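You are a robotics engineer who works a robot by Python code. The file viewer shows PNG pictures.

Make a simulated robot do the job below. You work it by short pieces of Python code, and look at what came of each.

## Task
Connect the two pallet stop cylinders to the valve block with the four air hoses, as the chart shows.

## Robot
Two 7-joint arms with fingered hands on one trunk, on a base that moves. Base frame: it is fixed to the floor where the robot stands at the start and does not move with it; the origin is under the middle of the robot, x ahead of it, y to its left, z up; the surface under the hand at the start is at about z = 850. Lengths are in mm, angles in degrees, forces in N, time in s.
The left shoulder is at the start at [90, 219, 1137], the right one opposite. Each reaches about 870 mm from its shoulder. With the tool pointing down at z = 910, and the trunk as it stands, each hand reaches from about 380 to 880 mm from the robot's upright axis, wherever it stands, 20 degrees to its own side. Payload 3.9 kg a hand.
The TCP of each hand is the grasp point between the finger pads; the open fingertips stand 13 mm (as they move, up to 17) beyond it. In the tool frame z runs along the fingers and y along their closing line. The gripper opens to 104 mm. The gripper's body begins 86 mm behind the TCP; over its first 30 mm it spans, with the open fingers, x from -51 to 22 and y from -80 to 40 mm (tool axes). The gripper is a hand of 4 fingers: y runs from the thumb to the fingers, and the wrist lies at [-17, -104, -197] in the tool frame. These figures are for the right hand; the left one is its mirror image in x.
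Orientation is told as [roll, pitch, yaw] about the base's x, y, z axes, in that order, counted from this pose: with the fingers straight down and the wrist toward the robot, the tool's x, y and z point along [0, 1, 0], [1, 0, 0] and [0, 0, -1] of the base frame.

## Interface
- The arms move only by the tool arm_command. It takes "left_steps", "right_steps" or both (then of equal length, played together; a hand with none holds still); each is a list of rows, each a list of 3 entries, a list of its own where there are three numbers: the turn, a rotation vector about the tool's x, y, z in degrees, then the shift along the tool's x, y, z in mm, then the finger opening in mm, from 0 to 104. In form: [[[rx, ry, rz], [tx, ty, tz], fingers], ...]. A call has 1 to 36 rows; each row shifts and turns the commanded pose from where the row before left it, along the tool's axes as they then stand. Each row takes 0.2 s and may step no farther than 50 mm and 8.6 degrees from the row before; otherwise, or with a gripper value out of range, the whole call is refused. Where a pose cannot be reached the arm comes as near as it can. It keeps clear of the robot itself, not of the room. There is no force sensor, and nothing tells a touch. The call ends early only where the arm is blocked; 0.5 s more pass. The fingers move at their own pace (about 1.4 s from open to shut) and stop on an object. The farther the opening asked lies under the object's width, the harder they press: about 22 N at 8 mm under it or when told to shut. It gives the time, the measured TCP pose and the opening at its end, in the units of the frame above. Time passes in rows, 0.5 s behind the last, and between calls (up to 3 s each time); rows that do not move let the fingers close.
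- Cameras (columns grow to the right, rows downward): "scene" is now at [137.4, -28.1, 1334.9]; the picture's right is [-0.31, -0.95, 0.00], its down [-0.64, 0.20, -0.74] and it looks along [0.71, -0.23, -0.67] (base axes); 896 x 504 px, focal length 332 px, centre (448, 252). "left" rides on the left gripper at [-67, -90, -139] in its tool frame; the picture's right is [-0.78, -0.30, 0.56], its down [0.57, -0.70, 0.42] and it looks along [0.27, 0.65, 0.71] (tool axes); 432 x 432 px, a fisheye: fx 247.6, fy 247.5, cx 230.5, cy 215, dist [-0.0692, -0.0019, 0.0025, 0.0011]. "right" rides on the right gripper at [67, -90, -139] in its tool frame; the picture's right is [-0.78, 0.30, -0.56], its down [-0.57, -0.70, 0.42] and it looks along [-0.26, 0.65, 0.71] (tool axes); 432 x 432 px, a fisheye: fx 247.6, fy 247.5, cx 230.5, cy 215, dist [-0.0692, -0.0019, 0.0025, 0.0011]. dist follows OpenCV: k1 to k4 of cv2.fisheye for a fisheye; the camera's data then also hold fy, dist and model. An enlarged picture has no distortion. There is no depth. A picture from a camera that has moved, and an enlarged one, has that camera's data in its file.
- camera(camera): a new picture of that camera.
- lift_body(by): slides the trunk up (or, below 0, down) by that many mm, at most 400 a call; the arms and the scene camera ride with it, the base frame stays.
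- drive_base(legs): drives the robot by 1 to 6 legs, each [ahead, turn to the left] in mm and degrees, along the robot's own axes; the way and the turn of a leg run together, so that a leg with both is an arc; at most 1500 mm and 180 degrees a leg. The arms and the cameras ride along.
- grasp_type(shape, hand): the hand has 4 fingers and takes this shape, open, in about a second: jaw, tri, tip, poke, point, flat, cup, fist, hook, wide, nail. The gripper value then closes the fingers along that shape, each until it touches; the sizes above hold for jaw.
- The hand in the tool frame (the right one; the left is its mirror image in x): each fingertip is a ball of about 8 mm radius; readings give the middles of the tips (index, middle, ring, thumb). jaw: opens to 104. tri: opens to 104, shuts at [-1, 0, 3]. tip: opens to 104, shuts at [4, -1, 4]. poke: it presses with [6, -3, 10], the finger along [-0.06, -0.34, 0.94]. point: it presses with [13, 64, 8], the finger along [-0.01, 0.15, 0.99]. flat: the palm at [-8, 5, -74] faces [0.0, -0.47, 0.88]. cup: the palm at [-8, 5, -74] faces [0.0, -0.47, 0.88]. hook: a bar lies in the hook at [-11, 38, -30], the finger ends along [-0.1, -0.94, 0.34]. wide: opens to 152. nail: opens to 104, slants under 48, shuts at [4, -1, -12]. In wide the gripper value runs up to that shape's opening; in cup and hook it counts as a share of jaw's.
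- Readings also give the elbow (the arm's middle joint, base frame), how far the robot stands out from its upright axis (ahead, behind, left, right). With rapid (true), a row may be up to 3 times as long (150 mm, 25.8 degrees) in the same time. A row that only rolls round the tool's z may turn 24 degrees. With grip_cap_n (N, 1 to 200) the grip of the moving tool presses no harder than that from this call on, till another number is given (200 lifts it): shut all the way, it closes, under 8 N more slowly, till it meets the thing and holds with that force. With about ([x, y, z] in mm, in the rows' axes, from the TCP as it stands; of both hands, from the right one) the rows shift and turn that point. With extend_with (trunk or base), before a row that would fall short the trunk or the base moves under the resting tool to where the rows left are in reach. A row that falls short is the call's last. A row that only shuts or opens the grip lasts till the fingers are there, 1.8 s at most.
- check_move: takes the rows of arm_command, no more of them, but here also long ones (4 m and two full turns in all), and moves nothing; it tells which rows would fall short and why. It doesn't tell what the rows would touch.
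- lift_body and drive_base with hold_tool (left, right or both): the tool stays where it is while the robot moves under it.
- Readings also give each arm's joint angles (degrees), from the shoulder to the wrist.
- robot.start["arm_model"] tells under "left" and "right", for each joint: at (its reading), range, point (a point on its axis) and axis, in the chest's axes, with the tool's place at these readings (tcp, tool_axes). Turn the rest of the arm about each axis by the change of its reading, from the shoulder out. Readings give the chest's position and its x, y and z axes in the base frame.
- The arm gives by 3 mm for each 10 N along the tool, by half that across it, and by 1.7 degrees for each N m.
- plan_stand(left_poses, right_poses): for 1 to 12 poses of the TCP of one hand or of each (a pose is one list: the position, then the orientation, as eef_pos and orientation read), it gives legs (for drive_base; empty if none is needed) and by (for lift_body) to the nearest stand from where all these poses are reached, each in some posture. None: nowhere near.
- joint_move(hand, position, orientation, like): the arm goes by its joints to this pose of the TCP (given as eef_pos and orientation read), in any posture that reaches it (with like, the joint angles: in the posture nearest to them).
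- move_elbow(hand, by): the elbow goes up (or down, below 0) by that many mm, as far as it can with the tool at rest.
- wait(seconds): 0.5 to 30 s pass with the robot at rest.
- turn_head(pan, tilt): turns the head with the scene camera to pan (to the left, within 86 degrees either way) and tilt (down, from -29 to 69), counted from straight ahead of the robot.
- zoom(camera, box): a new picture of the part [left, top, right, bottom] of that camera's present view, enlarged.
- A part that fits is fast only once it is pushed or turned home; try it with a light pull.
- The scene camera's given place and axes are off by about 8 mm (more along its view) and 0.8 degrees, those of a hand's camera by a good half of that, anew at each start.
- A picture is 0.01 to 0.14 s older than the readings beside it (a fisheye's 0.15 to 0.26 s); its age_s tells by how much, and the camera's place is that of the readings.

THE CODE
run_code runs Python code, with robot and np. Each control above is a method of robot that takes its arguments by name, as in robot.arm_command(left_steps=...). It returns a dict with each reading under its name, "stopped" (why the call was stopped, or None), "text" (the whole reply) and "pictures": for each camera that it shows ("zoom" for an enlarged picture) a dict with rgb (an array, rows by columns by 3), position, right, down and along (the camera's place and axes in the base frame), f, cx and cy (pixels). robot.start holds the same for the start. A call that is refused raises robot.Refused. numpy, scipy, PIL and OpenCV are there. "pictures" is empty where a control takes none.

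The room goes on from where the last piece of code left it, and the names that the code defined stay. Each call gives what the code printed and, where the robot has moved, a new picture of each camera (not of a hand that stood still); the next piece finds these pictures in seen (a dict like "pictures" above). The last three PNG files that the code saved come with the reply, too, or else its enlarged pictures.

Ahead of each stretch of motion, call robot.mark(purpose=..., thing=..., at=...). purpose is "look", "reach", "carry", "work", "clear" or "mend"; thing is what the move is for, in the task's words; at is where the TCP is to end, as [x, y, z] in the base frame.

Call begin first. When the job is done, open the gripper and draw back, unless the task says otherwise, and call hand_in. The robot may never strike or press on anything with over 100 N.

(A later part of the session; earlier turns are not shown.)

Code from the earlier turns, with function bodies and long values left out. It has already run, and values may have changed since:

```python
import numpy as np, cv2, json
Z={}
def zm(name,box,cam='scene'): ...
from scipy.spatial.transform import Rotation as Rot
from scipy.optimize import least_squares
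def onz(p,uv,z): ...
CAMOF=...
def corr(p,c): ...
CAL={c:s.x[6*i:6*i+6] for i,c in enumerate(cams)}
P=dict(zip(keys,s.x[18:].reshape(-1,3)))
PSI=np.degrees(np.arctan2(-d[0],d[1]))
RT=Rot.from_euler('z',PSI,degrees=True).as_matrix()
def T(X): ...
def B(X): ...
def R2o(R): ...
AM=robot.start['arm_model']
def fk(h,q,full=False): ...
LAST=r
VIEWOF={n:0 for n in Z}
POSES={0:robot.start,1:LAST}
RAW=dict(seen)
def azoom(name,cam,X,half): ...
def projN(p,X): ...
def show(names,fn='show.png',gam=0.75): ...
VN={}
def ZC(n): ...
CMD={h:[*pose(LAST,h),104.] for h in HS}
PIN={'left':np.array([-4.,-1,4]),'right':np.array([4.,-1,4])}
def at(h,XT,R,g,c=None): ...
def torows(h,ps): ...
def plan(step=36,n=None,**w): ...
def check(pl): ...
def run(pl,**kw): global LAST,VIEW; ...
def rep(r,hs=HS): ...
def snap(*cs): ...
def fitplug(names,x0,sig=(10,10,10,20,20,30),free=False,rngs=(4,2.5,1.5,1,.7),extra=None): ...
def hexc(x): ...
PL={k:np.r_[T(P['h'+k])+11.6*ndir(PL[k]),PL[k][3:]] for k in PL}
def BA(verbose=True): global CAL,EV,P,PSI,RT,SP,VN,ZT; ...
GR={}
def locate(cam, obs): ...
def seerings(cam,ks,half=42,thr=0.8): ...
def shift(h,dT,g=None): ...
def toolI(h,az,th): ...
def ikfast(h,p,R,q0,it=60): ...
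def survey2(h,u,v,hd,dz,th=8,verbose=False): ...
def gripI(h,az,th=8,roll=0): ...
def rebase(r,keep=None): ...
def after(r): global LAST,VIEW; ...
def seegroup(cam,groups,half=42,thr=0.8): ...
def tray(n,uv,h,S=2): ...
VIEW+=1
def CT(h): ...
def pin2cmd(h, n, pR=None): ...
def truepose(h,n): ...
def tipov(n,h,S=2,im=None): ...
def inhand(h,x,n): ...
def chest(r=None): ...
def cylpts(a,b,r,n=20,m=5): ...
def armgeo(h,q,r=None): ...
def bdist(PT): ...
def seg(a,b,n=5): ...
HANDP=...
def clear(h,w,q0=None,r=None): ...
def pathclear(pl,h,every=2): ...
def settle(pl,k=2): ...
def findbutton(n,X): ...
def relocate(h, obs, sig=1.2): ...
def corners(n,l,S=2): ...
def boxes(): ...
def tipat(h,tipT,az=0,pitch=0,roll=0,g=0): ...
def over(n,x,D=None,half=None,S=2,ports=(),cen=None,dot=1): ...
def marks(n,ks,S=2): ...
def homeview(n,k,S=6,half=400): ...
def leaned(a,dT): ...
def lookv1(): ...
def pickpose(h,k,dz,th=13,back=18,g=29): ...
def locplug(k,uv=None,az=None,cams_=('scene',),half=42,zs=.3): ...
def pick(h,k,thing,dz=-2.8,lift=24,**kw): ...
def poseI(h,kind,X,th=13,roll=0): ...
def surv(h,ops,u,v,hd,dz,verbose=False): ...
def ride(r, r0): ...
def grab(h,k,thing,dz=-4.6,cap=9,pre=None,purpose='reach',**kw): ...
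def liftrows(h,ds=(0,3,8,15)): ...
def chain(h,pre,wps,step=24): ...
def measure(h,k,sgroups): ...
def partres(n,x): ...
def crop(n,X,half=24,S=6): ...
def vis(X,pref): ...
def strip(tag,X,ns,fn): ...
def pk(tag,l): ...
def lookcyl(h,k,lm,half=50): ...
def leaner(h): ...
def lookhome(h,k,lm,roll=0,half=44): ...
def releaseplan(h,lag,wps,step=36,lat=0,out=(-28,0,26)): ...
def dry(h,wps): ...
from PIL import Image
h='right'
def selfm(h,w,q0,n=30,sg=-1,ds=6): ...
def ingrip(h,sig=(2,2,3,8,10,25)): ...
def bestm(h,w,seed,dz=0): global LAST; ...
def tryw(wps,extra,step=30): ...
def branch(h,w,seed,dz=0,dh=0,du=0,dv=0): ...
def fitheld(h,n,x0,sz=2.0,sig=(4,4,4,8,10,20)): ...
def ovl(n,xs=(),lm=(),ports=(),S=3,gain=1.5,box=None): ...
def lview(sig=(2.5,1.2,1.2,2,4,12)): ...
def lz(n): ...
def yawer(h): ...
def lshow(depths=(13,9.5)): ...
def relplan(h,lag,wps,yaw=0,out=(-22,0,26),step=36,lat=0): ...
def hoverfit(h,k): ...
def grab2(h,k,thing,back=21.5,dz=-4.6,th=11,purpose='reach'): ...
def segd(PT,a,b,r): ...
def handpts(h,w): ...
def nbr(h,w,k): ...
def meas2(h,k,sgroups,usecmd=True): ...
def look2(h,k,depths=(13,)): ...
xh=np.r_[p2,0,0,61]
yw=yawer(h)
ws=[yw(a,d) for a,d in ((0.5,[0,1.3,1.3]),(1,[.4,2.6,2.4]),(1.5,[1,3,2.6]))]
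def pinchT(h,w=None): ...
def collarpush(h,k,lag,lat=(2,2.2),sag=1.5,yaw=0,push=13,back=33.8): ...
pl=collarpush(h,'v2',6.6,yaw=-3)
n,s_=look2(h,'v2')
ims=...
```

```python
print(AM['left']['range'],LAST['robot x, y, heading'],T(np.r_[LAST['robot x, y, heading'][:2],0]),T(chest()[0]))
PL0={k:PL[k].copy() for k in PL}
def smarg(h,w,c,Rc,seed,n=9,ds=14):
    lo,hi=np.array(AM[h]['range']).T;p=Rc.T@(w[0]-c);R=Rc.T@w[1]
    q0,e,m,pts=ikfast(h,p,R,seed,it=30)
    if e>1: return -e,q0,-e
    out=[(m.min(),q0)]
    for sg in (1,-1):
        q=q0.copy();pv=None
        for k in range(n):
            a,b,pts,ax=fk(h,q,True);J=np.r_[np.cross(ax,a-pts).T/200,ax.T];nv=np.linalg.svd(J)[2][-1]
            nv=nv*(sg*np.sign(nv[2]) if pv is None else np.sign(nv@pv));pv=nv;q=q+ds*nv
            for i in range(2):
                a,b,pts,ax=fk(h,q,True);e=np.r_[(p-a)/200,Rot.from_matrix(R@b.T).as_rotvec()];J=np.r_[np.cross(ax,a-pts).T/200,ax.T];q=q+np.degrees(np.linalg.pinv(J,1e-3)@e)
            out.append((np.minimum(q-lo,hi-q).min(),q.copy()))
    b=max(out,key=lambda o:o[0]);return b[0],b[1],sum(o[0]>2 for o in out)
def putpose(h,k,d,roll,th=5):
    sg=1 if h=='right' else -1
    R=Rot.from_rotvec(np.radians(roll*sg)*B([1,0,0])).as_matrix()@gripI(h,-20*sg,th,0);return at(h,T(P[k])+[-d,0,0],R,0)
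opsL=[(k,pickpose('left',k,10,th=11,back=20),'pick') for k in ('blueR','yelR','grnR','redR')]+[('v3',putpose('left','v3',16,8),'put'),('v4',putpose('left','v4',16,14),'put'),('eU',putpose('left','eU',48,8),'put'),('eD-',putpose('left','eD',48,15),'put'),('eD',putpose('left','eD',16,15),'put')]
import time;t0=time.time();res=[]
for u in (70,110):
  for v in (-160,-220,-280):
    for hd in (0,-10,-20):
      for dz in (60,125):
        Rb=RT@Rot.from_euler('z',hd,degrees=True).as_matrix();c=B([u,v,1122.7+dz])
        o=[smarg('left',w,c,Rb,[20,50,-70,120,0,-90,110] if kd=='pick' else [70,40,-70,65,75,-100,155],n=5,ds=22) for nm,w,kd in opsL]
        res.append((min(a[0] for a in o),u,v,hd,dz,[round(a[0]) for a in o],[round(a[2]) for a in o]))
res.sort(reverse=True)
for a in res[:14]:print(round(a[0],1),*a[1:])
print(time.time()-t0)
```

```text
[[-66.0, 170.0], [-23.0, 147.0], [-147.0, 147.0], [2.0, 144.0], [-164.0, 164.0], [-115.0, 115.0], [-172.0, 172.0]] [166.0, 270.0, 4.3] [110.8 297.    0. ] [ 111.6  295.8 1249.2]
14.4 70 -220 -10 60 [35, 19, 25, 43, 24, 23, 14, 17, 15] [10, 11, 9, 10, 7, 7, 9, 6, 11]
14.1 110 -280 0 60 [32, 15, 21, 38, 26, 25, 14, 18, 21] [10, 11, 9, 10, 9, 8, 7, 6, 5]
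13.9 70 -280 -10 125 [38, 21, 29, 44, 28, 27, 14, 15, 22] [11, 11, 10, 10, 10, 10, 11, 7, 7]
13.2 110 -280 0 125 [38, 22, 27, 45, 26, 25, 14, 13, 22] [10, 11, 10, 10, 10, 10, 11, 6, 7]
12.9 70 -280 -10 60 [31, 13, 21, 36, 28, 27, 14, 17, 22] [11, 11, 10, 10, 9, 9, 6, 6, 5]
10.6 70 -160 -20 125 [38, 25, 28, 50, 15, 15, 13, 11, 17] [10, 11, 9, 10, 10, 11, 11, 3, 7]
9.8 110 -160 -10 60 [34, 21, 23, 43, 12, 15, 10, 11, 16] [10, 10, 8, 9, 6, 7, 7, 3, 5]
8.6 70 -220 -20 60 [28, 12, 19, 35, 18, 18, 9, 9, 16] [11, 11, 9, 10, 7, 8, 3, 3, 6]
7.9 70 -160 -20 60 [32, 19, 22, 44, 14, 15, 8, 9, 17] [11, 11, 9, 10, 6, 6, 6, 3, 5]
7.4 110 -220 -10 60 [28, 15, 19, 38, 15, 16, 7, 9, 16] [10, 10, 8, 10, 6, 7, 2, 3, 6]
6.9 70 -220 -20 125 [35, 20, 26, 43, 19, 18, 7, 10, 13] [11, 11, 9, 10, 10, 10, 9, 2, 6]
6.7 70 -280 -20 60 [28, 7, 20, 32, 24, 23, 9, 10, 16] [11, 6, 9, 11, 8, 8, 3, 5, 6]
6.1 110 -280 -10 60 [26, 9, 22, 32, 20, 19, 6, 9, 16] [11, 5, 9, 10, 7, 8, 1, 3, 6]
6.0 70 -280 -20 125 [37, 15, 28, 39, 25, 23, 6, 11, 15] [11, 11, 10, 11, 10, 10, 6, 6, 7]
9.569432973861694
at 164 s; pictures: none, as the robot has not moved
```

```python
print({k:LAST[k] for k in LAST if 'stand' in k or 'out' in k});print(LAST['text'][:1800])
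wpark=at(h,[620,82,1130],gripI(h,132,0,0),29)
def relplan(h,lag,wps,yaw=0,out=(-22,0,26),step=36,lat=(0,0)):
    a,b=lat
    pre=[shift(h,d,g) for d,g in (([-lag*.55,a*.6,b*.6],0),([-lag-1,a,b],0),([-lag-3.5,a,b],0),([-lag-3.5,a,b],0),([-lag-3.5,a,b],18),([-lag-4,a,b+1],27))]
    p,R,_=pre[-1];c=p+R@PIN[h];Q=Rot.from_euler('z',yaw,degrees=True).as_matrix()
    return chain(h,pre,[[c+B(out)-Q@R@PIN[h],Q@R,29]]+wps,step)
pl=relplan(h,6.2,[at(h,[700,82,1010],gripI(h,35,4,8),29),wpark],yaw=4,out=(-22,0,28),step=44,lat=(-1.8,-2.2));print(len(pl[h]));
print(robot.check_move(right_steps=torows(h,pl[h][3:]))['text']);pathclear(pl,h)
```

```text
{"right joints allow a turn about the tool's z of": [70.0, -300.0], 'stands out': [687.0, 241.0, 506.0, 444.0]}
time_s: 163.8
left_eef_pos: [574.4, 674.6, 1135.7]
left_orientation: [0.1, -0.1, 4.9]
left_gripper_width: 57.7
left_shape: tip
left_fingertips: [[-9.6, 36.5, 3.5], [11.1, -3.5, -46.1], [29.7, -7.5, -53.6], [-0.4, -37.5, 4.0]]
left_joint angles: [43.6, 140.7, -48.0, 144.1, 97.4, -31.8, 38.3]
left_elbow: [134.8, 694.0, 1441.2]
right_eef_pos: [776.4, -67.7, 886.8]
right_orientation: [1.0, 15.4, -119.4]
right_gripper_width: 3.6
right_shape: nail
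right_fingertips: [[8.4, 9.9, -10.8], [-11.0, -2.8, -56.6], [-30.4, -3.7, -64.3], [-2.3, -9.3, -15.0]]
right_joint angles: [37.1, 1.4, 22.2, 68.2, -30.0, -109.6, 107.5]
right_elbow: [454.9, 73.2, 1032.8]
right joints allow a turn about the tool's z of: [70.0, -300.0]
trunk travel left (down, up): [-703.0, 237.0]
robot x, y, heading: [166.0, 270.0, 4.3]
stands out: [687.0, 241.0, 506.0, 444.0]
chest position: [166.6, 268.7, 1249.2]
chest axes: [[0.997, 0.0778, 0.0019], [-0.0778, 0.997, 0.0001], [-0.0019, -0.0003, 1.0]]
head pan, tilt: [-28.0, 42.0]
31
every row is in reach
right fingertips at the last pose, as now bent (base frame): [[630.0, -30.0, 1127.0], [629.0, -53.0, 1173.0], [638.0, -70.0, 1180.0], [619.0, -48.0, 1131.0]]
clear {'arm': (33.1, 'rhead'), 'cam': (35.5, 'chart1050'), 'hand': (3.7, 'valve')} ik err 0 end q [ 128.   -6.  123.  119.  -77.  -91. -110.]
at 164 s; pictures: scene
```

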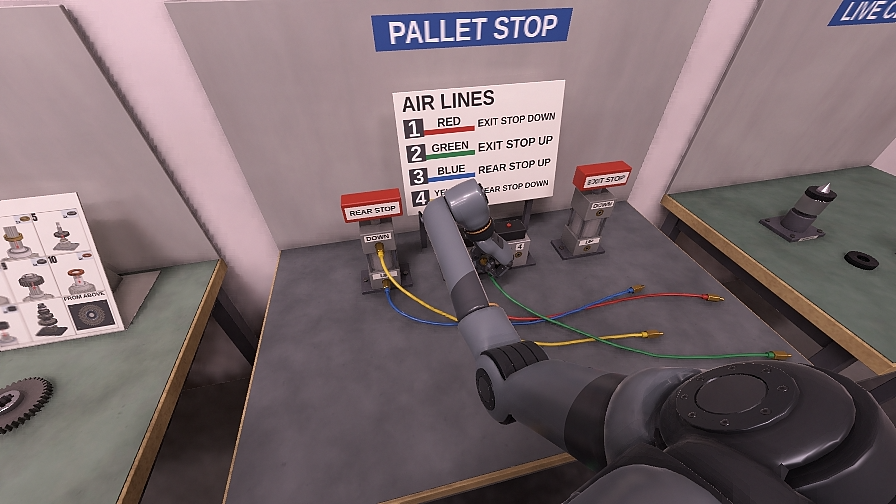

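```python
rows=pl[h]
robot.mark(purpose='work',thing='light pull on the green plug, then let go',at=list(rows[5][0]))
r=run({h:rows[:6]},grip_cap_n=7)
robot.mark(purpose='clear',thing='green hose, left plug',at=list(rows[-1][0]))
r=run({h:rows[6:]});snap('scene','right')
azoom('sh','scene',P['v2']+B([-15,0,0]),42);Image.fromarray(np.hstack([homeview('sh','v1'),homeview('sh','v2')])).save('a.png');print(LAST['stands out'])
```

```text
t 166.0 stopped None chest z 1250.2
  right pinchT [772.8  79.3 901.3] err [-0.9 -0.1 -0.6] rot [ 0.27  0.04 -0.21] w 26.6 tips [9.0, 19.9, -11.9] [0.3, -22.1, -13.2] q [35.8, 0.7, 21.9, 70.8, -30.5, -110.0, 106.5] elb [ 428.2  160.2 1031.5]
Traceback (most recent call last):
  File "code144", line 5, in <module>
    r=run({h:rows[6:]});snap('scene','right')
  File "code19", line 35, in run
    r=robot.arm_command(**{h+'_steps':torows(h,pl[h]) for h in pl},**kw);LAST=r;VIEW+=1;POSES[VIEW]=r
Refused: row 9 steps farther than a row can; nothing moved
at 166 s; pictures: scene, right
```

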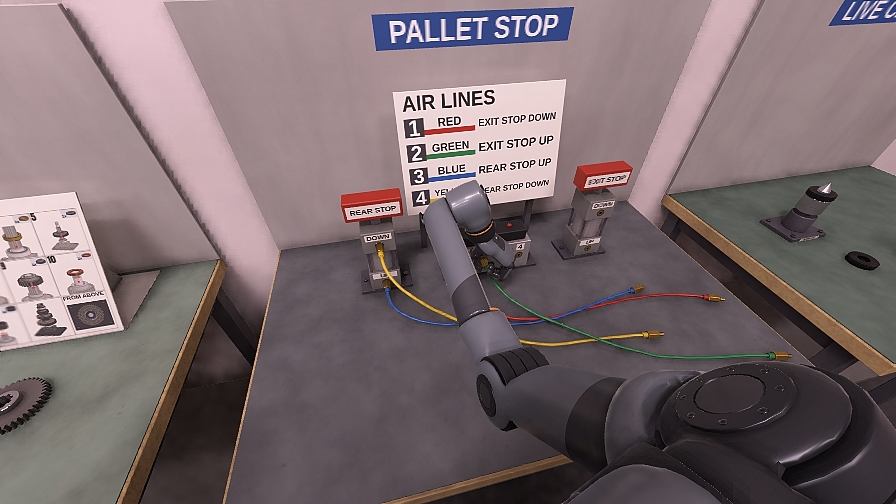

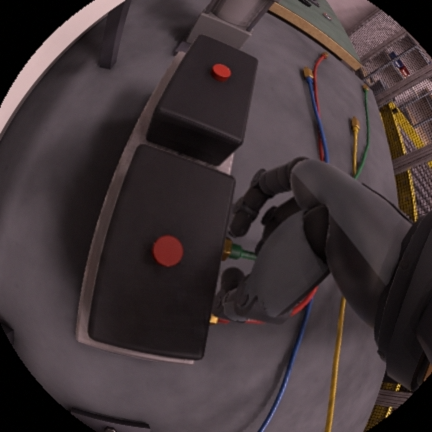

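```python
def rowmax(pl):
    for h_ in pl:
        rs=torows(h_,pl[h_]);print(h_,len(rs),'max turn %.1f shift %.1f'%(max(np.linalg.norm(r[0]) for r in rs),max(np.linalg.norm(r[1]) for r in rs)))
p,R,_=CMD[h];c=p+R@PIN[h];Q=Rot.from_euler('z',4,degrees=True).as_matrix()
pl=plan(step=39,right=[[c+B([-22,0,28])-Q@R@PIN[h],Q@R,29],at(h,[700,82,1010],gripI(h,35,4,8),29),wpark]);rowmax(pl);check(pl)
r=run(pl);snap('scene','right')
azoom('sh','scene',P['v2']+B([-15,0,0]),42);Image.fromarray(np.hstack([homeview('sh','v1'),homeview('sh','v2')])).save('a.png');print(LAST['stands out'])
```

```text
right 29 max turn 7.5 shift 13.4
every row is in reach
right fingertips at the last pose, as now bent (base frame): [[638.0, -24.0, 1128.0], [628.0, -53.0, 1161.0], [635.0, -71.0, 1169.0], [606.0, -52.0, 1128.0]]
t 172.1 stopped None chest z 1250.7
  right pinchT [ 617.9   81.3 1128.2] err [-2.1 -0.6 -1.8] rot [ 0.36  0.19 -0.47] w 28.3 tips [8.8, 21.3, -12.1] [0.7, -23.6, -13.1] q [5.8, 38.8, 27.9, 138.0, 65.6, -108.8, -0.1] elb [ 343.9  -67.7 1037.5]
crop [1659 1267]
crop [2317 1157]
[497.0, 241.0, 506.0, 489.0]
at 172 s; pictures: scene, right, a.png
```

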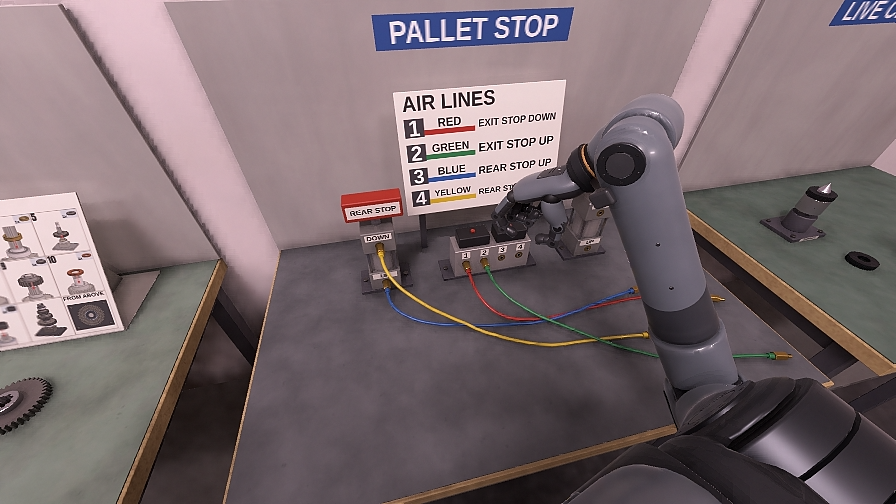

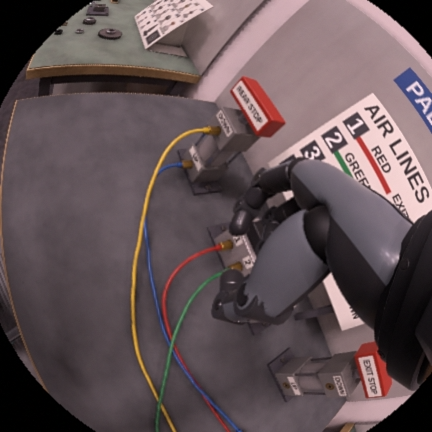

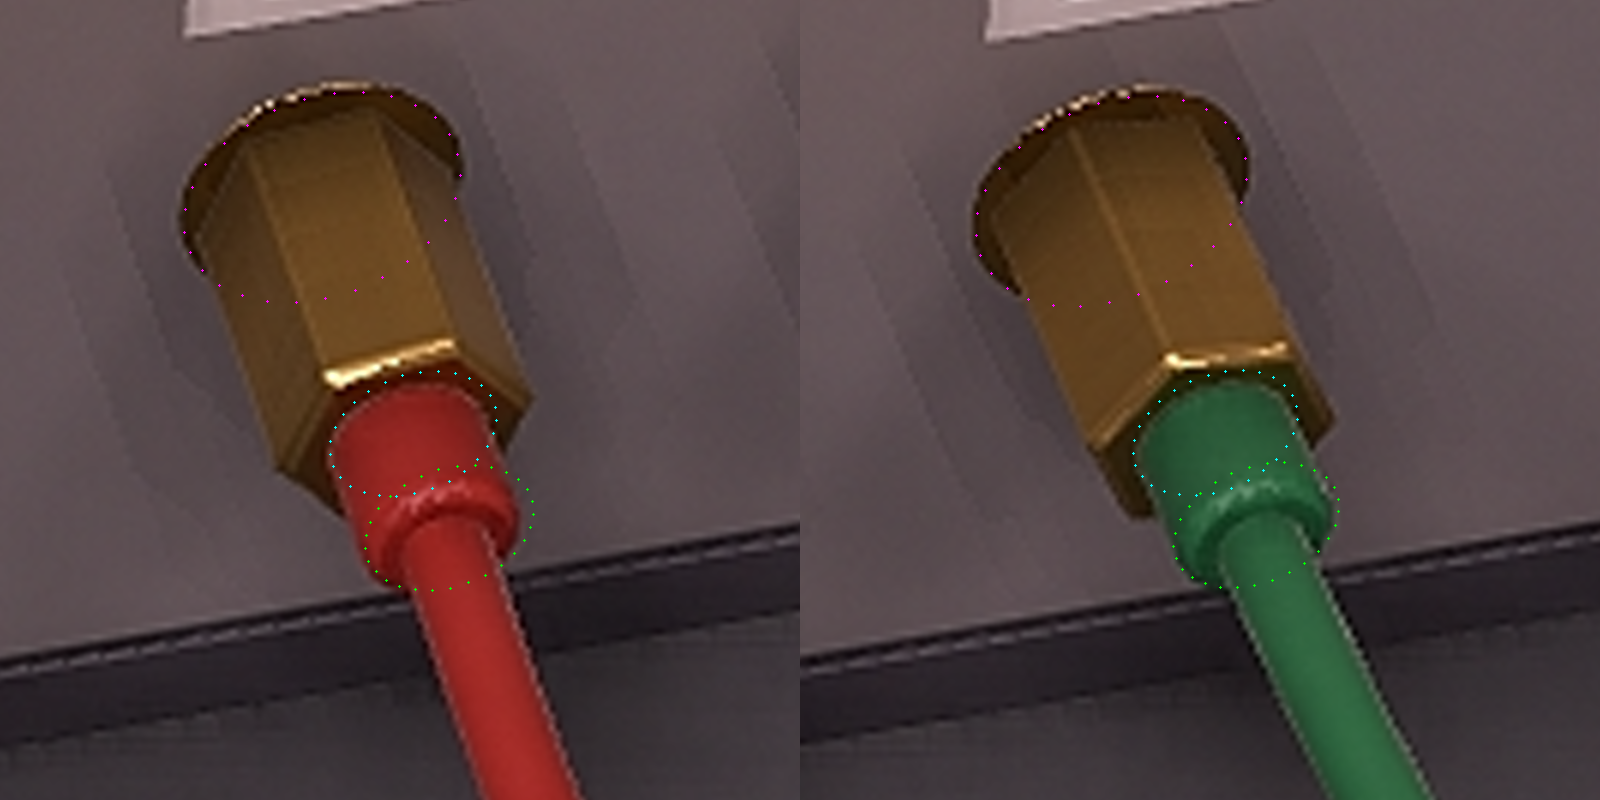

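```python
def simlegs(legs,s0):
    u,v,hd=s0;out=[(u,v,hd)]
    for d,t in legs:
        for i in range(30):
            hd+=t/60;u+=d/30*np.cos(np.radians(hd));v+=d/30*np.sin(np.radians(hd));hd+=t/60;out.append((u,v,hd))
    return np.array(out)
s0=np.r_[T(np.r_[LAST['robot x, y, heading'][:2],0])[:2],LAST['robot x, y, heading'][2]-PSI];print(s0)
goal=np.array([85,-275,-6]);H1=-80
f=lambda y:simlegs([[y[0],H1-s0[2]],[y[1],0],[130,goal[2]-H1]],s0)[-1,:2]-goal[:2]
y=least_squares(f,[-200,500]).x;legs=[[round(y[0]),round(H1-s0[2],1)],[round(y[1]),0],[130,round(goal[2]-H1,1)]];print(legs)
tr=simlegs(legs,s0);print(tr[::10].round(0))
def rob(X):
    d=T(np.array(X))[:2]-s0[:2];a=np.radians(-s0[2]);return np.array([d[0]*np.cos(a)-d[1]*np.sin(a),d[0]*np.sin(a)+d[1]*np.cos(a)])
for nm in ('left_eef_pos','left_elbow','right_eef_pos','right_elbow'):
    q=rob(LAST[nm]);a=np.radians(tr[:,2]);W=tr[:,:2]+np.c_[q[0]*np.cos(a)-q[1]*np.sin(a),q[0]*np.sin(a)+q[1]*np.cos(a)];print(nm,q.round(0),'u',W[:,0].min().round(0),W[:,0].max().round(0),'v',W[:,1].min().round(0),W[:,1].max().round(0),'z',LAST[nm][2])
snap('left');Image.fromarray(RAW['left']['rgb']).resize((648,648)).save('a.png')
print([ (k,[c for c in POSES[k]['pictures']]) for k in list(POSES)[-25:] if POSES[k].get('pictures')][:3])
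```

```text
[110.8 297.   15.4]
[[-301, np.float64(-95.4)], [642, 0], [130, np.int64(74)]]
[[ 111.  297.   15.]
 [  12.  298.  -16.]
 [ -72.  351.  -48.]
 [-115.  440.  -80.]
 [ -78.  229.  -80.]
 [ -41.   18.  -80.]
 [  -4. -192.  -80.]
 [  13. -232.  -55.]
 [  44. -262.  -31.]
 [  85. -275.   -6.]]
left_eef_pos [440. 374.] u 330.0 613.0 v -560.0 775.0 z 1135.2
left_elbow [  1. 425.] u -2.0 415.0 v -119.0 716.0 z 1441.2
right_eef_pos [ 434. -346.] u -380.0 621.0 v -797.0 79.0 z 1115.6
right_elbow [ 128. -414.] u -500.0 344.0 v -705.0 242.0 z 1037.5
[]
at 172 s; pictures: a.png
```

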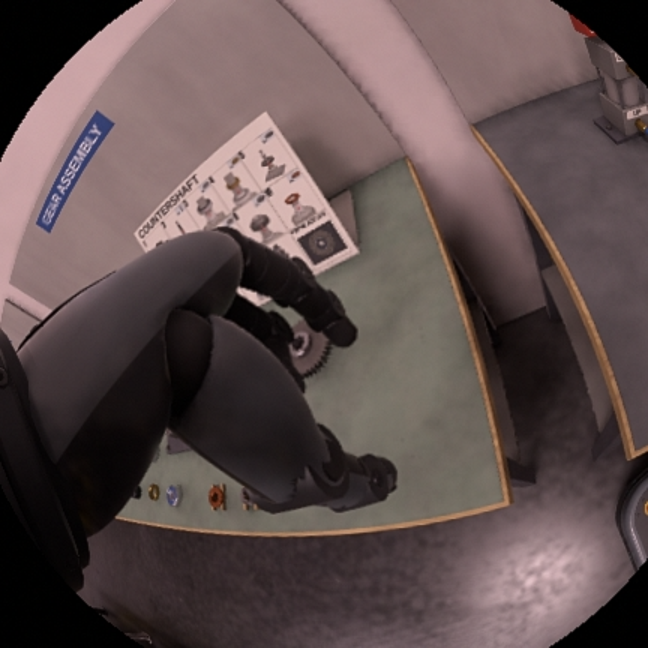

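```python
zm('leg',[340,250,432,400],'left');CAMOF['leg']='left';VIEWOF['leg']=VIEW
im=np.clip(Z['leg']['rgb']*1.8,0,255).astype(np.uint8);print(im.shape);Image.fromarray(im).resize((im.shape[1]*2,im.shape[0]*2),Image.BICUBIC).save('a.png')
pL=corr(RAW['left'],CAL['left'])
for nm,uv,z in (('leg foot',(596/1.5,456/1.5),0),('base corner',(618/1.5,510/1.5),250),('base corner',(618/1.5,510/1.5),100),('top corner',(631/1.5,457/1.5),850)):
    X=onz(pL,np.array(uv),z);print(nm,T(X).round(0),rob(X).round(0))
```

```text
(432, 432, 3)
leg foot [443. 564.   0.] [392. 169.]
base corner [256. 553. 250.] [208. 208.]
base corner [239. 533. 100.] [186. 193.]
top corner [378. 608. 850.] [340. 229.]
at 172 s; pictures: a.png
```

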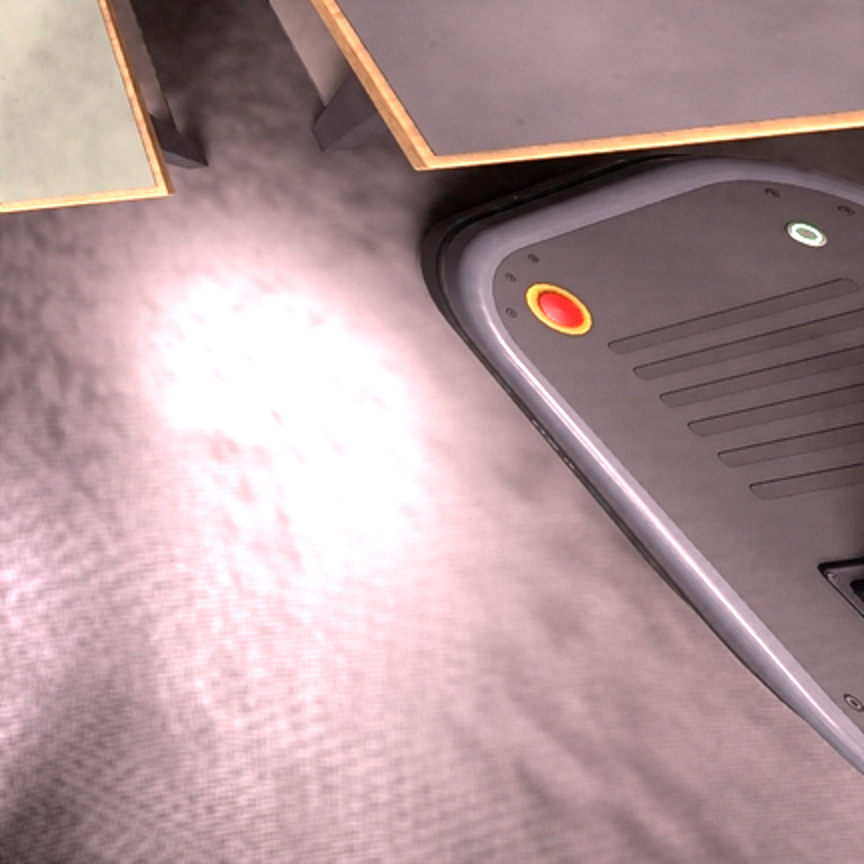

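```python
H1=-90
f=lambda y:simlegs([[y[0],H1-s0[2]],[y[1],0],[50,goal[2]-H1]],s0)[-1,:2]-goal[:2]
y=least_squares(f,[-100,500]).x;legs=[[float(round(y[0])),float(round(H1-s0[2],1))],[float(round(y[1])),0.],[50.,float(goal[2]-H1)]];print(legs)
wb=pickpose('left','blueR',0,th=11,back=20)
robot.mark(purpose='reach',thing='blue hose, right plug',at=list(wb[0]))
r0=LAST;r=robot.drive_base(legs=legs);after(r);print(r['stopped'],r['time_s'],T(np.r_[r['robot x, y, heading'][:2],0]),r['robot x, y, heading'][2]-PSI)
r=robot.turn_head(pan=14,tilt=44);after(r)
rebase(r);rep(r);snap()
Image.fromarray(RAW['scene']['rgb']).resize((1792,1008),Image.BICUBIC).save('a.png')
```

```text
[[-82.0, -105.4], [581.0, 0.0], [50.0, 84.0]]
None 183.4 [  87.5 -282.2    0. ] -6.67193210172093
t 184.9 stopped None chest z 1251.4
  left pinchT [ 564.4   31.3 1147.5] err [0. 0. 0.] rot [0. 0. 0.] w 57.7 tips [-9.6, 36.5, 3.5] [-0.4, -37.5, 4.0] q [43.7, 140.6, -48.2, 144.2, 97.1, -31.8, 38.5] elb [ 141.   142.1 1442. ]
  right pinchT [ 473.7 -674.2 1128.9] err [0. 0. 0.] rot [0. 0. 0.] w 28.3 tips [8.8, 21.3, -12.1] [0.7, -23.6, -13.1] q [5.7, 38.7, 27.9, 138.1, 65.6, -108.7, -0.5] elb [ 161.1 -713.  1037.9]
at 185 s; pictures: scene, right, left, a.png
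```

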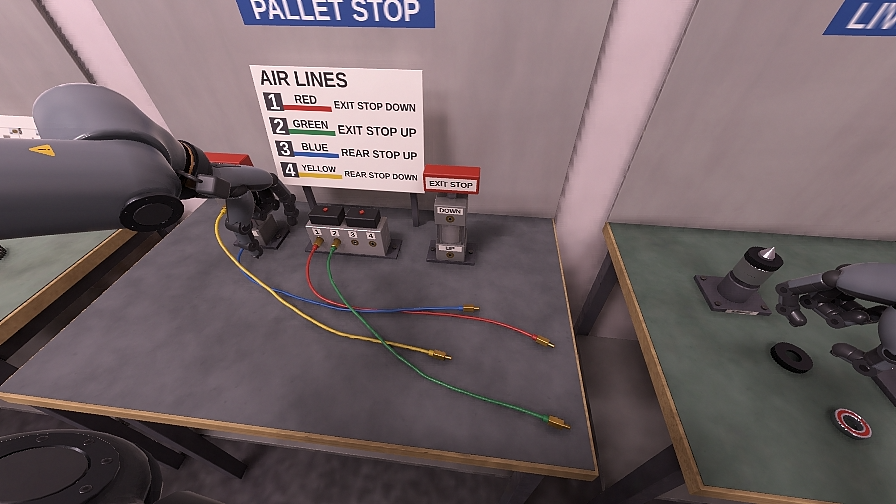

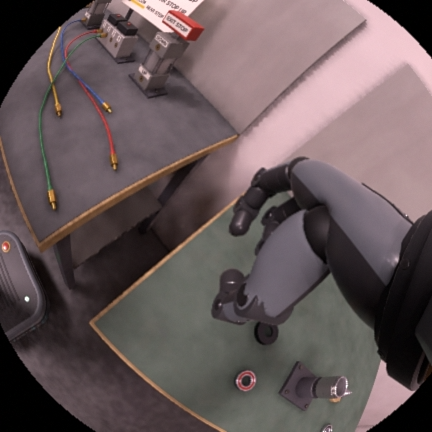

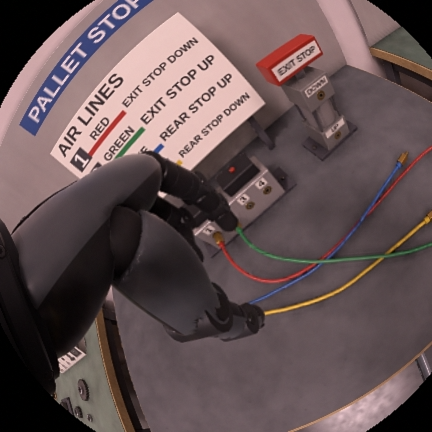

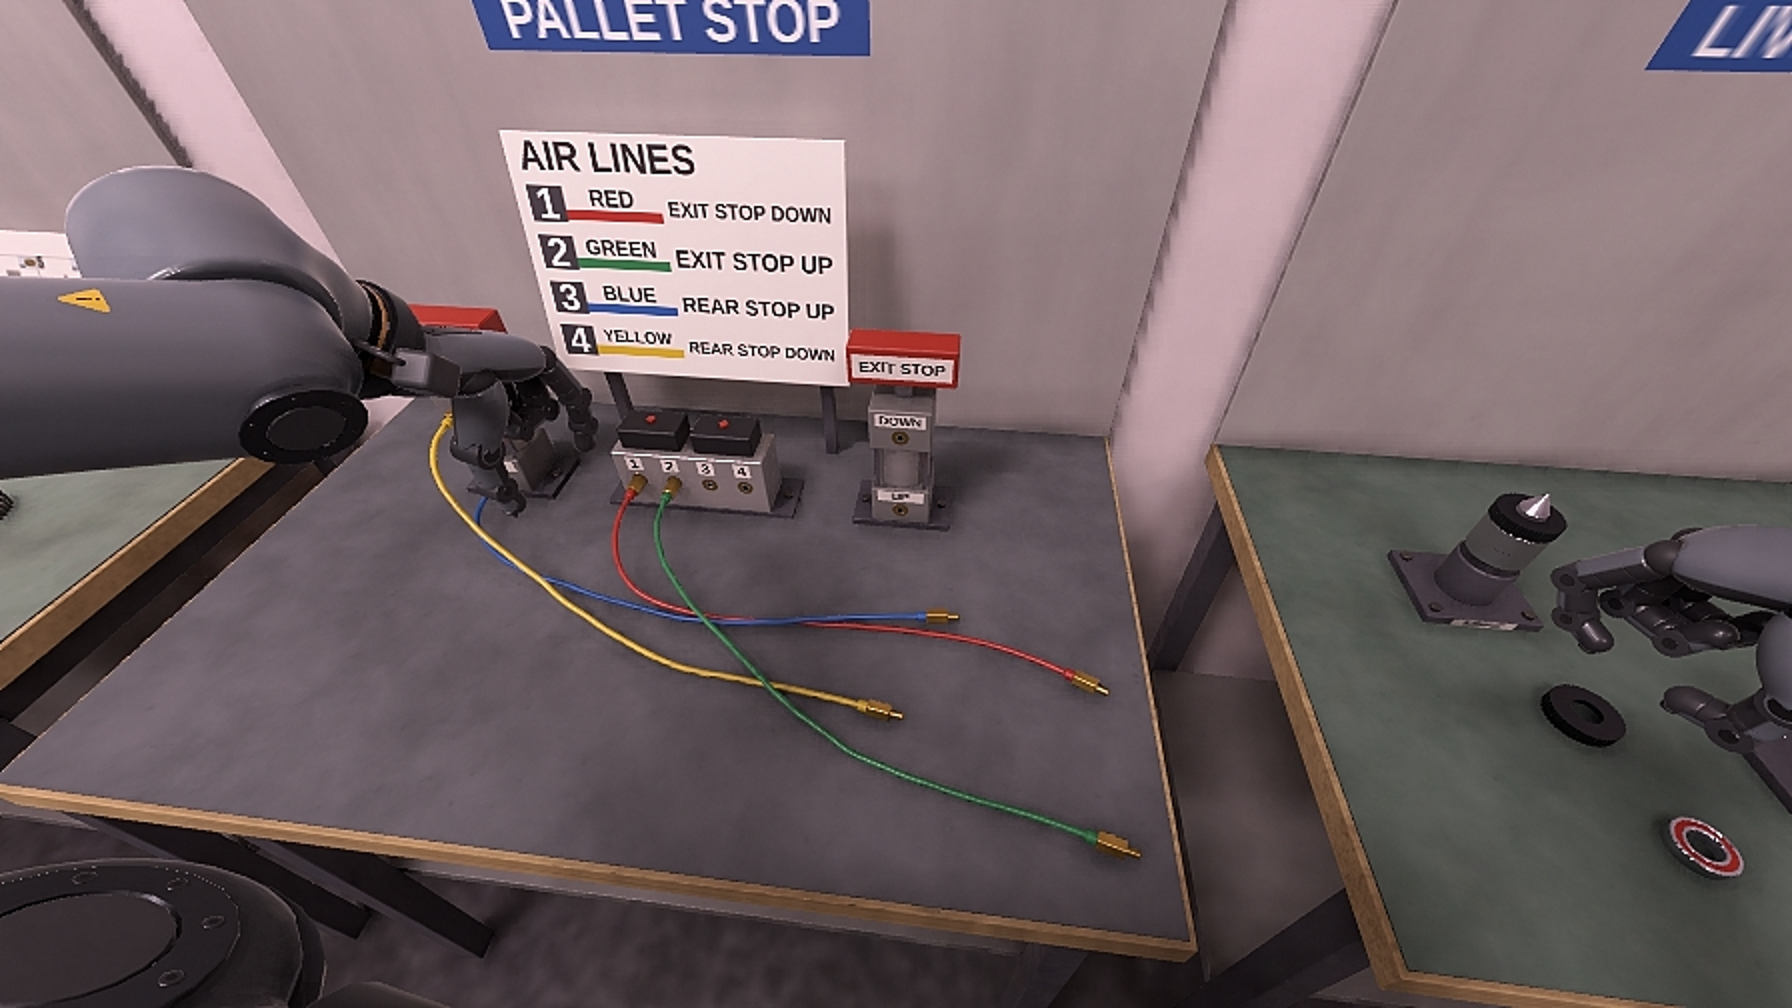

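```python
print(CAL)
for c_ in ('scene','left','right'): seegroup(c_,[['v3','v4'],['eU'],['eD']] if c_!='right' else [['eU','eD'],['v3','v4']],half=42 if c_=='scene' else 36)
ims=[]
for k in ('blueR','redR','yelR','grnR'): ims+=locplug(k)
Image.fromarray(np.vstack([np.hstack(ims[:2]),np.hstack(ims[2:])])).save('a.png')
def topview(cam,u0,u1,v0,v1,z,S=4,name=None):
    p=ZC(name) if name else corr(RAW[cam],CAL[cam]+VN.get((cam,VIEW),0));us=np.arange(u1,u0,-1/S);vs=np.arange(v1,v0,-1/S)
    UU,VV=np.meshgrid(us,vs,indexing='ij');W=np.c_[UU.ravel(),VV.ravel(),np.full(UU.size,z)]@RT.T;q=projN(p,W).astype(np.float32).reshape(UU.shape+(2,))
    im=cv2.remap(Z[name]['rgb'] if name else RAW[cam]['rgb'],q[...,0]-.5,q[...,1]-.5,cv2.INTER_CUBIC).copy()
    for u in range(int(np.ceil(u0/20)*20),int(u1),20): cv2.line(im,(0,int((u1-u)*S)),(12,int((u1-u)*S)),(255,255,255),1);cv2.putText(im,str(u),(14,int((u1-u)*S)+4),0,.4,(255,255,255))
    for v in range(int(np.ceil(v0/20)*20),int(v1),20): cv2.line(im,(int((v1-v)*S),0),(int((v1-v)*S),12),(255,255,255),1);cv2.putText(im,str(v),(int((v1-v)*S)-14,24),0,.4,(255,255,255))
    return im
azoom('bz','scene',B([650,-280,853]),50);Image.fromarray(topview('scene',590,730,-400,-150,ZT+3.5,S=5,name='bz')).save('b.png')
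```

```text
{'scene': array([-2.1,  3.8, -8. , -0. ,  0. ,  0.5]), 'left': array([-1.7, -0.3, 11.7,  0.2,  0.3,  0.3]), 'right': array([-0.2,  1. , -7.7, -0.3,  0. ,  0. ])}
s61v3 v3 0.96 [ 0.3 -0.2]
s61v3 v4 0.96 [ 0.3 -0.2]
s61eU eU 0.96 [ 0.4 -0.3]
s61eD eD 0.96 [ 0.4 -0.2]
VN ('scene', 61) [-0.29  0.06  0.26 -0.01 -0.    0.01] res [ 0.  -0.1  0.1 -0.   0.   0.1 -0.2  0. ]
l61v3 v3 0.96 [-0.5 -0.4]
l61v3 v4 0.96 [-0.4 -0.4]
l61eU eU 0.95 [-0.2 -0.7]
l61eD eD 0.96 [-0.2 -0.7]
VN ('left', 61) [ 0.43 -0.15  0.97  0.01  0.02  0.05] res [ 0.2 -0.2 -0.2 -0.   0.2  0.2 -0.1  0.2]
r61eU eU 0.93 [0.4 0.8]
r61eU eD 0.94 [0.5 0.6]
r61v3 v3 0.68 [0.5 0.8]
r61v3 v4 0.69 [0.6 0.8]
VN ('right', 61) [ 0.   -0.36 -0.16  0.03 -0.    0.01] res [ 0.1 -0.2 -0.1  0.1]
blueR [ 667.1 -277.1  857.5  -82.1   -2.6    0.2] [120] 0.4
redR [ 595.9 -432.8  857.6 -115.9    3.1   -1.2] [133] 0.42
yelR [ 543.2 -228.5  857.4  -98.8   -0.9    2.2] [130] 0.41
grnR [ 441.1 -442.3  857.4 -102.9   -2.1   -2.2] [154] 0.46
at 185 s; pictures: a.png, b.png
```

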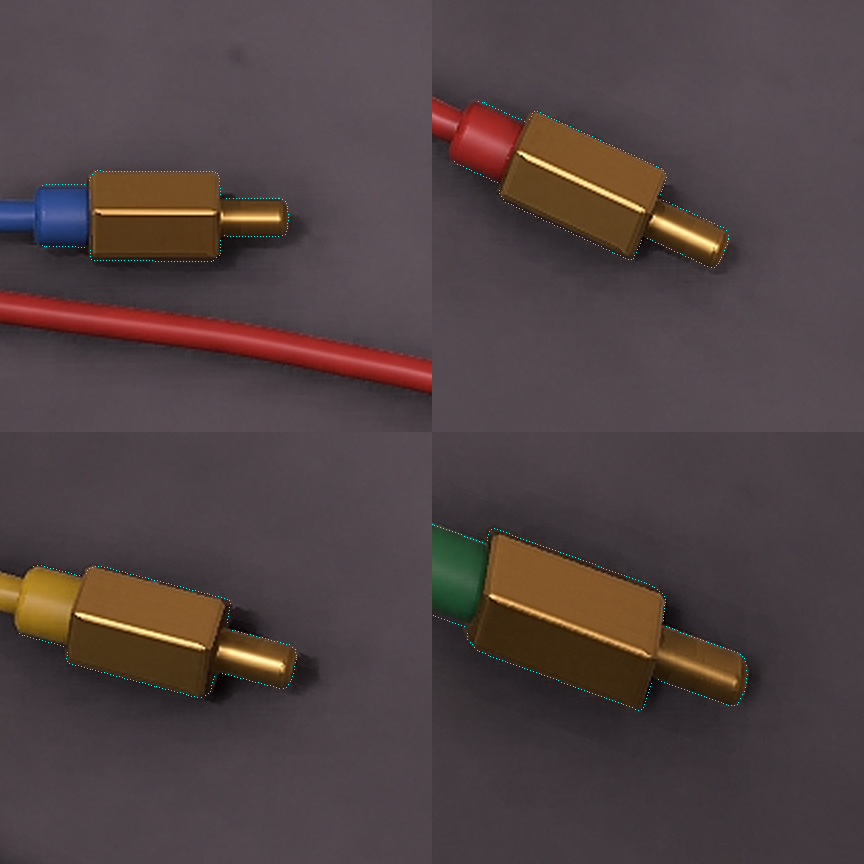

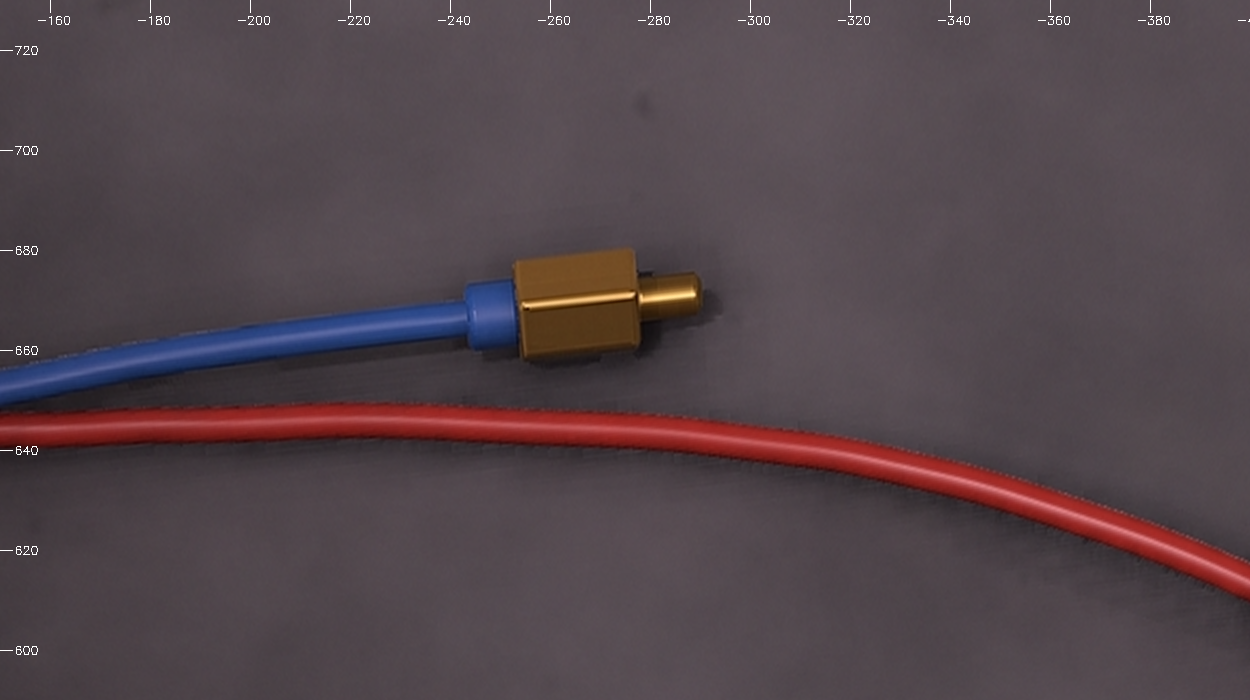

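```python
h='left';print(HANDP.round(0).tolist())
PL['blueR'][3]=-83.5;PL['blueR'][4:]=0
w=pickpose(h,'blueR',28,th=11,back=20);print(Rot.from_matrix(CMD[h][1].T@w[1]).magnitude()*57.3)
GRsave=dict(GR)
GR['left']=(np.array([-22,-9.3,-10.]),None,0)
dry(h,[w,pickpose(h,'blueR',0,th=11,back=20),at(h,[720,-150,930],gripI(h,-40,9,0),0),putpose(h,'v3',48,8),putpose(h,'v3',14,8)])
```

```text
[[8.0, -18.0, -13.0], [9.0, -24.0, -14.0], [9.0, -31.0, -15.0], [10.0, -38.0, -16.0], [10.0, -44.0, -17.0], [10.0, -44.0, -17.0], [11.0, -46.0, -19.0], [11.0, -48.0, -20.0], [11.0, -50.0, -22.0], [11.0, -52.0, -24.0], [11.0, -52.0, -24.0], [12.0, -52.0, -31.0], [12.0, -53.0, -38.0], [13.0, -54.0, -45.0], [14.0, -54.0, -52.0], [14.0, -54.0, -52.0], [16.0, -53.0, -59.0], [19.0, -52.0, -66.0], [22.0, -51.0, -73.0], [24.0, -50.0, -80.0], [22.0, -80.0, -86.0], [22.0, -65.0, -86.0], [22.0, -50.0, -86.0], [22.0, -35.0, -86.0], [22.0, -20.0, -86.0], [22.0, -5.0, -86.0], [22.0, 10.0, -86.0], [22.0, 25.0, -86.0], [22.0, 40.0, -86.0], [22.0, -80.0, -116.0], [22.0, -65.0, -116.0], [22.0, -50.0, -116.0], [22.0, -35.0, -116.0], [22.0, -20.0, -116.0], [22.0, -5.0, -116.0], [22.0, 10.0, -116.0], [22.0, 25.0, -116.0], [22.0, 40.0, -116.0], [16.0, 12.0, -12.0], [16.0, 18.0, -13.0], [17.0, 23.0, -14.0], [18.0, 28.0, -14.0], [18.0, 34.0, -15.0], [18.0, 34.0, -15.0], [18.0, 37.0, -21.0], [19.0, 40.0, -26.0], [20.0, 43.0, -32.0], [20.0, 46.0, -38.0], [20.0, 46.0, -38.0], [20.0, 44.0, -50.0], [21.0, 41.0, -62.0], [22.0, 38.0, -74.0], [22.0, 36.0, -86.0], [-42.0, 44.0, -28.0], [-32.0, 44.0, -28.0], [-22.0, 44.0, -28.0], [-12.0, 44.0, -28.0], [-2.0, 44.0, -28.0]]
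28.959661575389283
left hand would fall short: row 1, 2, 3, 4, 5 (row 1: joint 2, 4 at its end (1 is at the shoulder); short by 382.0 mm and 28.0 degrees; another posture of the arm reaches the last pose; with extend_with the robot looks for a place from which the rows are in reach)
left fingertips at the last pose, as now bent (base frame): [[784.0, -84.0, 879.0], [767.0, -120.0, 933.0], [748.0, -126.0, 940.0], [786.0, -159.0, 889.0]]
at 185 s; pictures: scene
```

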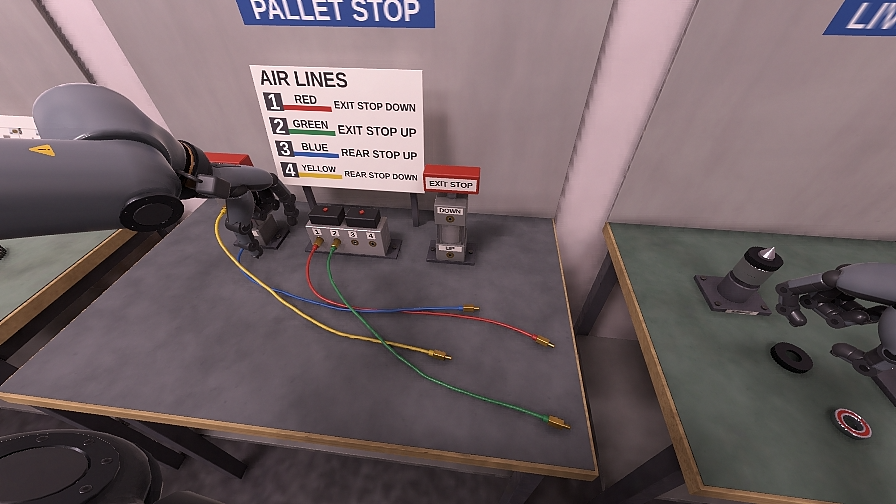

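```python
c,Rc=chest(None);q0=np.array(LAST['left_joint angles'])
for dz in (60,110):
  w=pickpose(h,'blueR',dz,th=11,back=20)
  m,qb,_=smarg(h,w,c,Rc,[40,55,-70,115,10,-90,120])
  for q,e in selfm(h,w,qb,n=9,ds=14,sg=1)[::2]:
    dev=[];cl=1e9
    for s in np.linspace(0,1,21):
        qq=q0+s*(q-q0);a,b=fk(h,qq)[:2];dev.append(T(c+Rc@(a+b@PIN[h])))
        G,_=armgeo(h,qq);cl=min(cl,bdist(np.concatenate([cylpts(*g) for g in G])@RT)[0],bdist(handpts(h,[c+Rc@a,Rc@b]))[0])
    dev=np.array(dev);ln=np.linspace(dev[0],dev[-1],21)
    print(dz,q.round(0),'elb',e.round(0),'min z %.0f max u %.0f maxdev %.0f clear %.0f'%(dev[:,2].min(),dev[:,0].max(),np.linalg.norm(dev-ln,axis=1).max(),cl),dev[10].round(0))
```

```text
60 [ 40.  46. -65. 112.  16. -81. 105.] elb [ 394.   72. 1103.] min z 918 max u 673 maxdev 76 clear 83 [ 650.  -50. 1012.]
60 [ 55.  53. -82. 113.  23. -76. 117.] elb [ 427.   78. 1167.] min z 918 max u 670 maxdev 76 clear 86 [ 645.  -47. 1015.]
60 [ 71.  55. -99. 115.  29. -69. 129.] elb [ 451.   66. 1230.] min z 918 max u 667 maxdev 64 clear 88 [ 643.  -58. 1017.]
60 [  88.   52. -117.  115.   33.  -62.  140.] elb [ 467.   37. 1290.] min z 918 max u 665 maxdev 45 clear 92 [ 641.  -84. 1016.]
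60 [ 103.   45. -133.  115.   36.  -53.  152.] elb [ 474.  -10. 1346.] min z 918 max u 665 maxdev 41 clear 96 [ 638. -126. 1012.]
110 [ 40.  45. -58. 116.  19. -88. 100.] elb [ 395.   70. 1102.] min z 968 max u 670 maxdev 64 clear 85 [ 644.  -64. 1031.]
110 [ 54.  54. -73. 118.  27. -82. 112.] elb [ 424.   84. 1170.] min z 968 max u 668 maxdev 66 clear 87 [ 639.  -56. 1035.]
110 [ 70.  58. -90. 119.  33. -75. 122.] elb [ 444.   80. 1236.] min z 968 max u 666 maxdev 59 clear 89 [ 637.  -62. 1039.]
110 [  87.   58. -108.  120.   38.  -67.  132.] elb [ 456.   59. 1298.] min z 968 max u 665 maxdev 43 clear 92 [ 636.  -81. 1041.]
110 [ 103.   53. -125.  120.   41.  -58.  142.] elb [ 460.   22. 1357.] min z 968 max u 665 maxdev 31 clear 93 [ 635. -116. 1041.]
at 185 s; pictures: none, as the robot has not moved
```

```python
w=pickpose(h,'blueR',65,th=11,back=20)
robot.mark(purpose='reach',thing='blue hose, right plug',at=list(wb[0]))
r=robot.grasp_type(shape='nail',hand='left');after(r)
r=robot.joint_move(hand='left',position=[float(a) for a in w[0]],orientation=[float(a) for a in R2o(w[1])],like=[52,53,-79,113,22,-77,115]);after(r)
CMD[h]=[w[0],w[1],104];rep(r,[h]);snap()
dry(h,[pickpose(h,'blueR',0,th=11,back=20),at(h,[720,-150,930],gripI(h,-40,9,0),0),putpose(h,'v3',48,8),putpose(h,'v3',14,8)])
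```

```text
t 189.1 stopped None chest z 1249.6
  left pinchT [ 665.  -256.4  923.6] err [0.2 0.8 0.9] rot [-0.09 -0.04  0.13] w 100.0 tips [-11.8, 58.1, 3.2] [0.2, -60.2, 0.6] q [52.9, 52.3, -78.3, 114.1, 22.9, -77.5, 115.4] elb [ 426.9   79.3 1159.8]
every row is in reach
left fingertips at the last pose, as now bent (base frame): [[782.0, -63.0, 877.0], [766.0, -120.0, 932.0], [747.0, -126.0, 940.0], [788.0, -180.0, 894.0]]
at 189 s; pictures: scene, left
```

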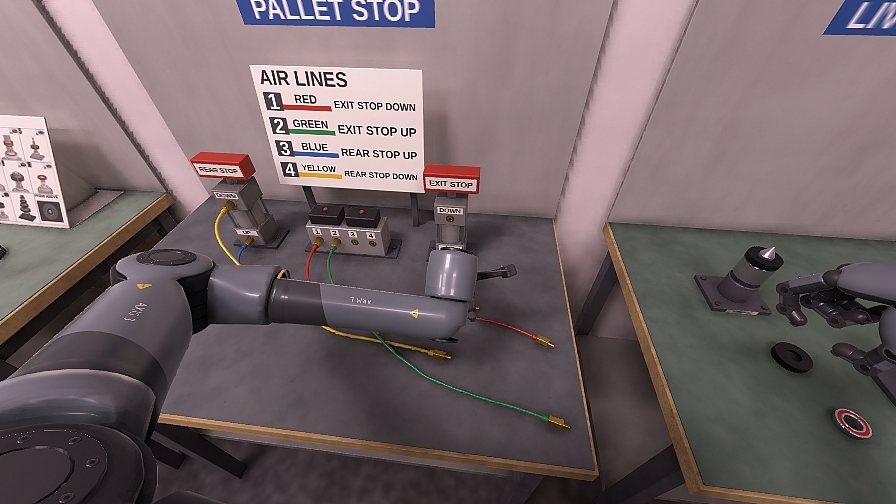

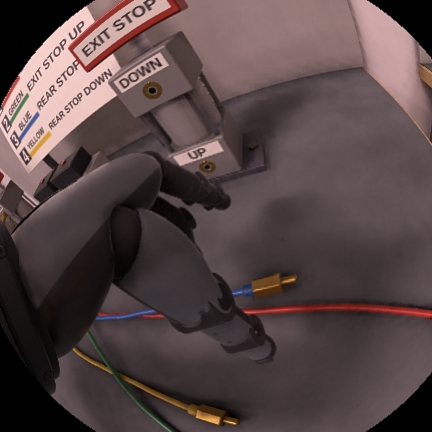

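```python
seegroup('left',[['eU'],['eD']],half=40);nE='l%deU'%VIEW
x0=PL['blueR'].copy();n='l%df'%VIEW;azoom(n,h,B(hexc(x0)),45);x,D,ne,e=fitplug([n],x0,sig=(4,4,.3,8,2,15));print('by ports',x,ne,e)
azoom('lEp','left',P['eU']+B([20,-45,-20]),40);print('CT',CT('left'),CT('right'))
pl=plan(step=12,left=[pickpose(h,'blueR',17,th=11,back=20,g=29)]);pl[h]=[[p,R,29] for p,R,g in pl[h]];pl=settle(pl);r=run(pl,grip_cap_n=10);snap('left','right')
x,im=hoverfit(h,'blueR')
azoom('rside','right',B([665,-257,865]),36)
show([im,cv2.resize(Z['rside']['rgb'],(864,864),interpolation=cv2.INTER_CUBIC)],'a.png',.8)
```

```text
l63eU eU 0.96 [ 0.5 -0.3]
l63eD eD 0.96 [-0.2 -0.3]
VN ('left', 63) [ 0.18 -0.13  0.59 -0.06 -0.11  0.13] res [-0.9  0.5  1.  -0.5]
by ports [ 666.3 -277.3  859.1  -83.     0.    -5.5] [189] 0.6304401779178398
CT (array([ -62.9,  -82.1, -131.1]), array([[-0.8,  0.6,  0.3],
       [-0.3, -0.7,  0.6],
       [ 0.6,  0.4,  0.7]])) (array([  69.2,  -95. , -143.9]), array([[-0.8, -0.6, -0.3],
       [ 0.3, -0.7,  0.6],
       [-0.6,  0.4,  0.7]]))
t 191.8 stopped None chest z 1248.4
  left pinchT [ 666.  -258.2  873.6] err [ 1.2 -1.  -1.1] rot [-0.13  0.06  0.03] w 28.7 tips [-9.6, 19.3, -11.2] [-1.1, -23.8, -12.8] q [50.3, 49.0, -81.6, 107.9, 18.2, -73.1, 117.5] elb [ 418.6   69.1 1136.2]
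[ 667.1 -277.1  857.5  -83.5    0.     0. ] [ 666.5 -277.7  857.6  -83.5    0.1    2.4] [248] 0.39
at 192 s; pictures: scene, left, a.png
```

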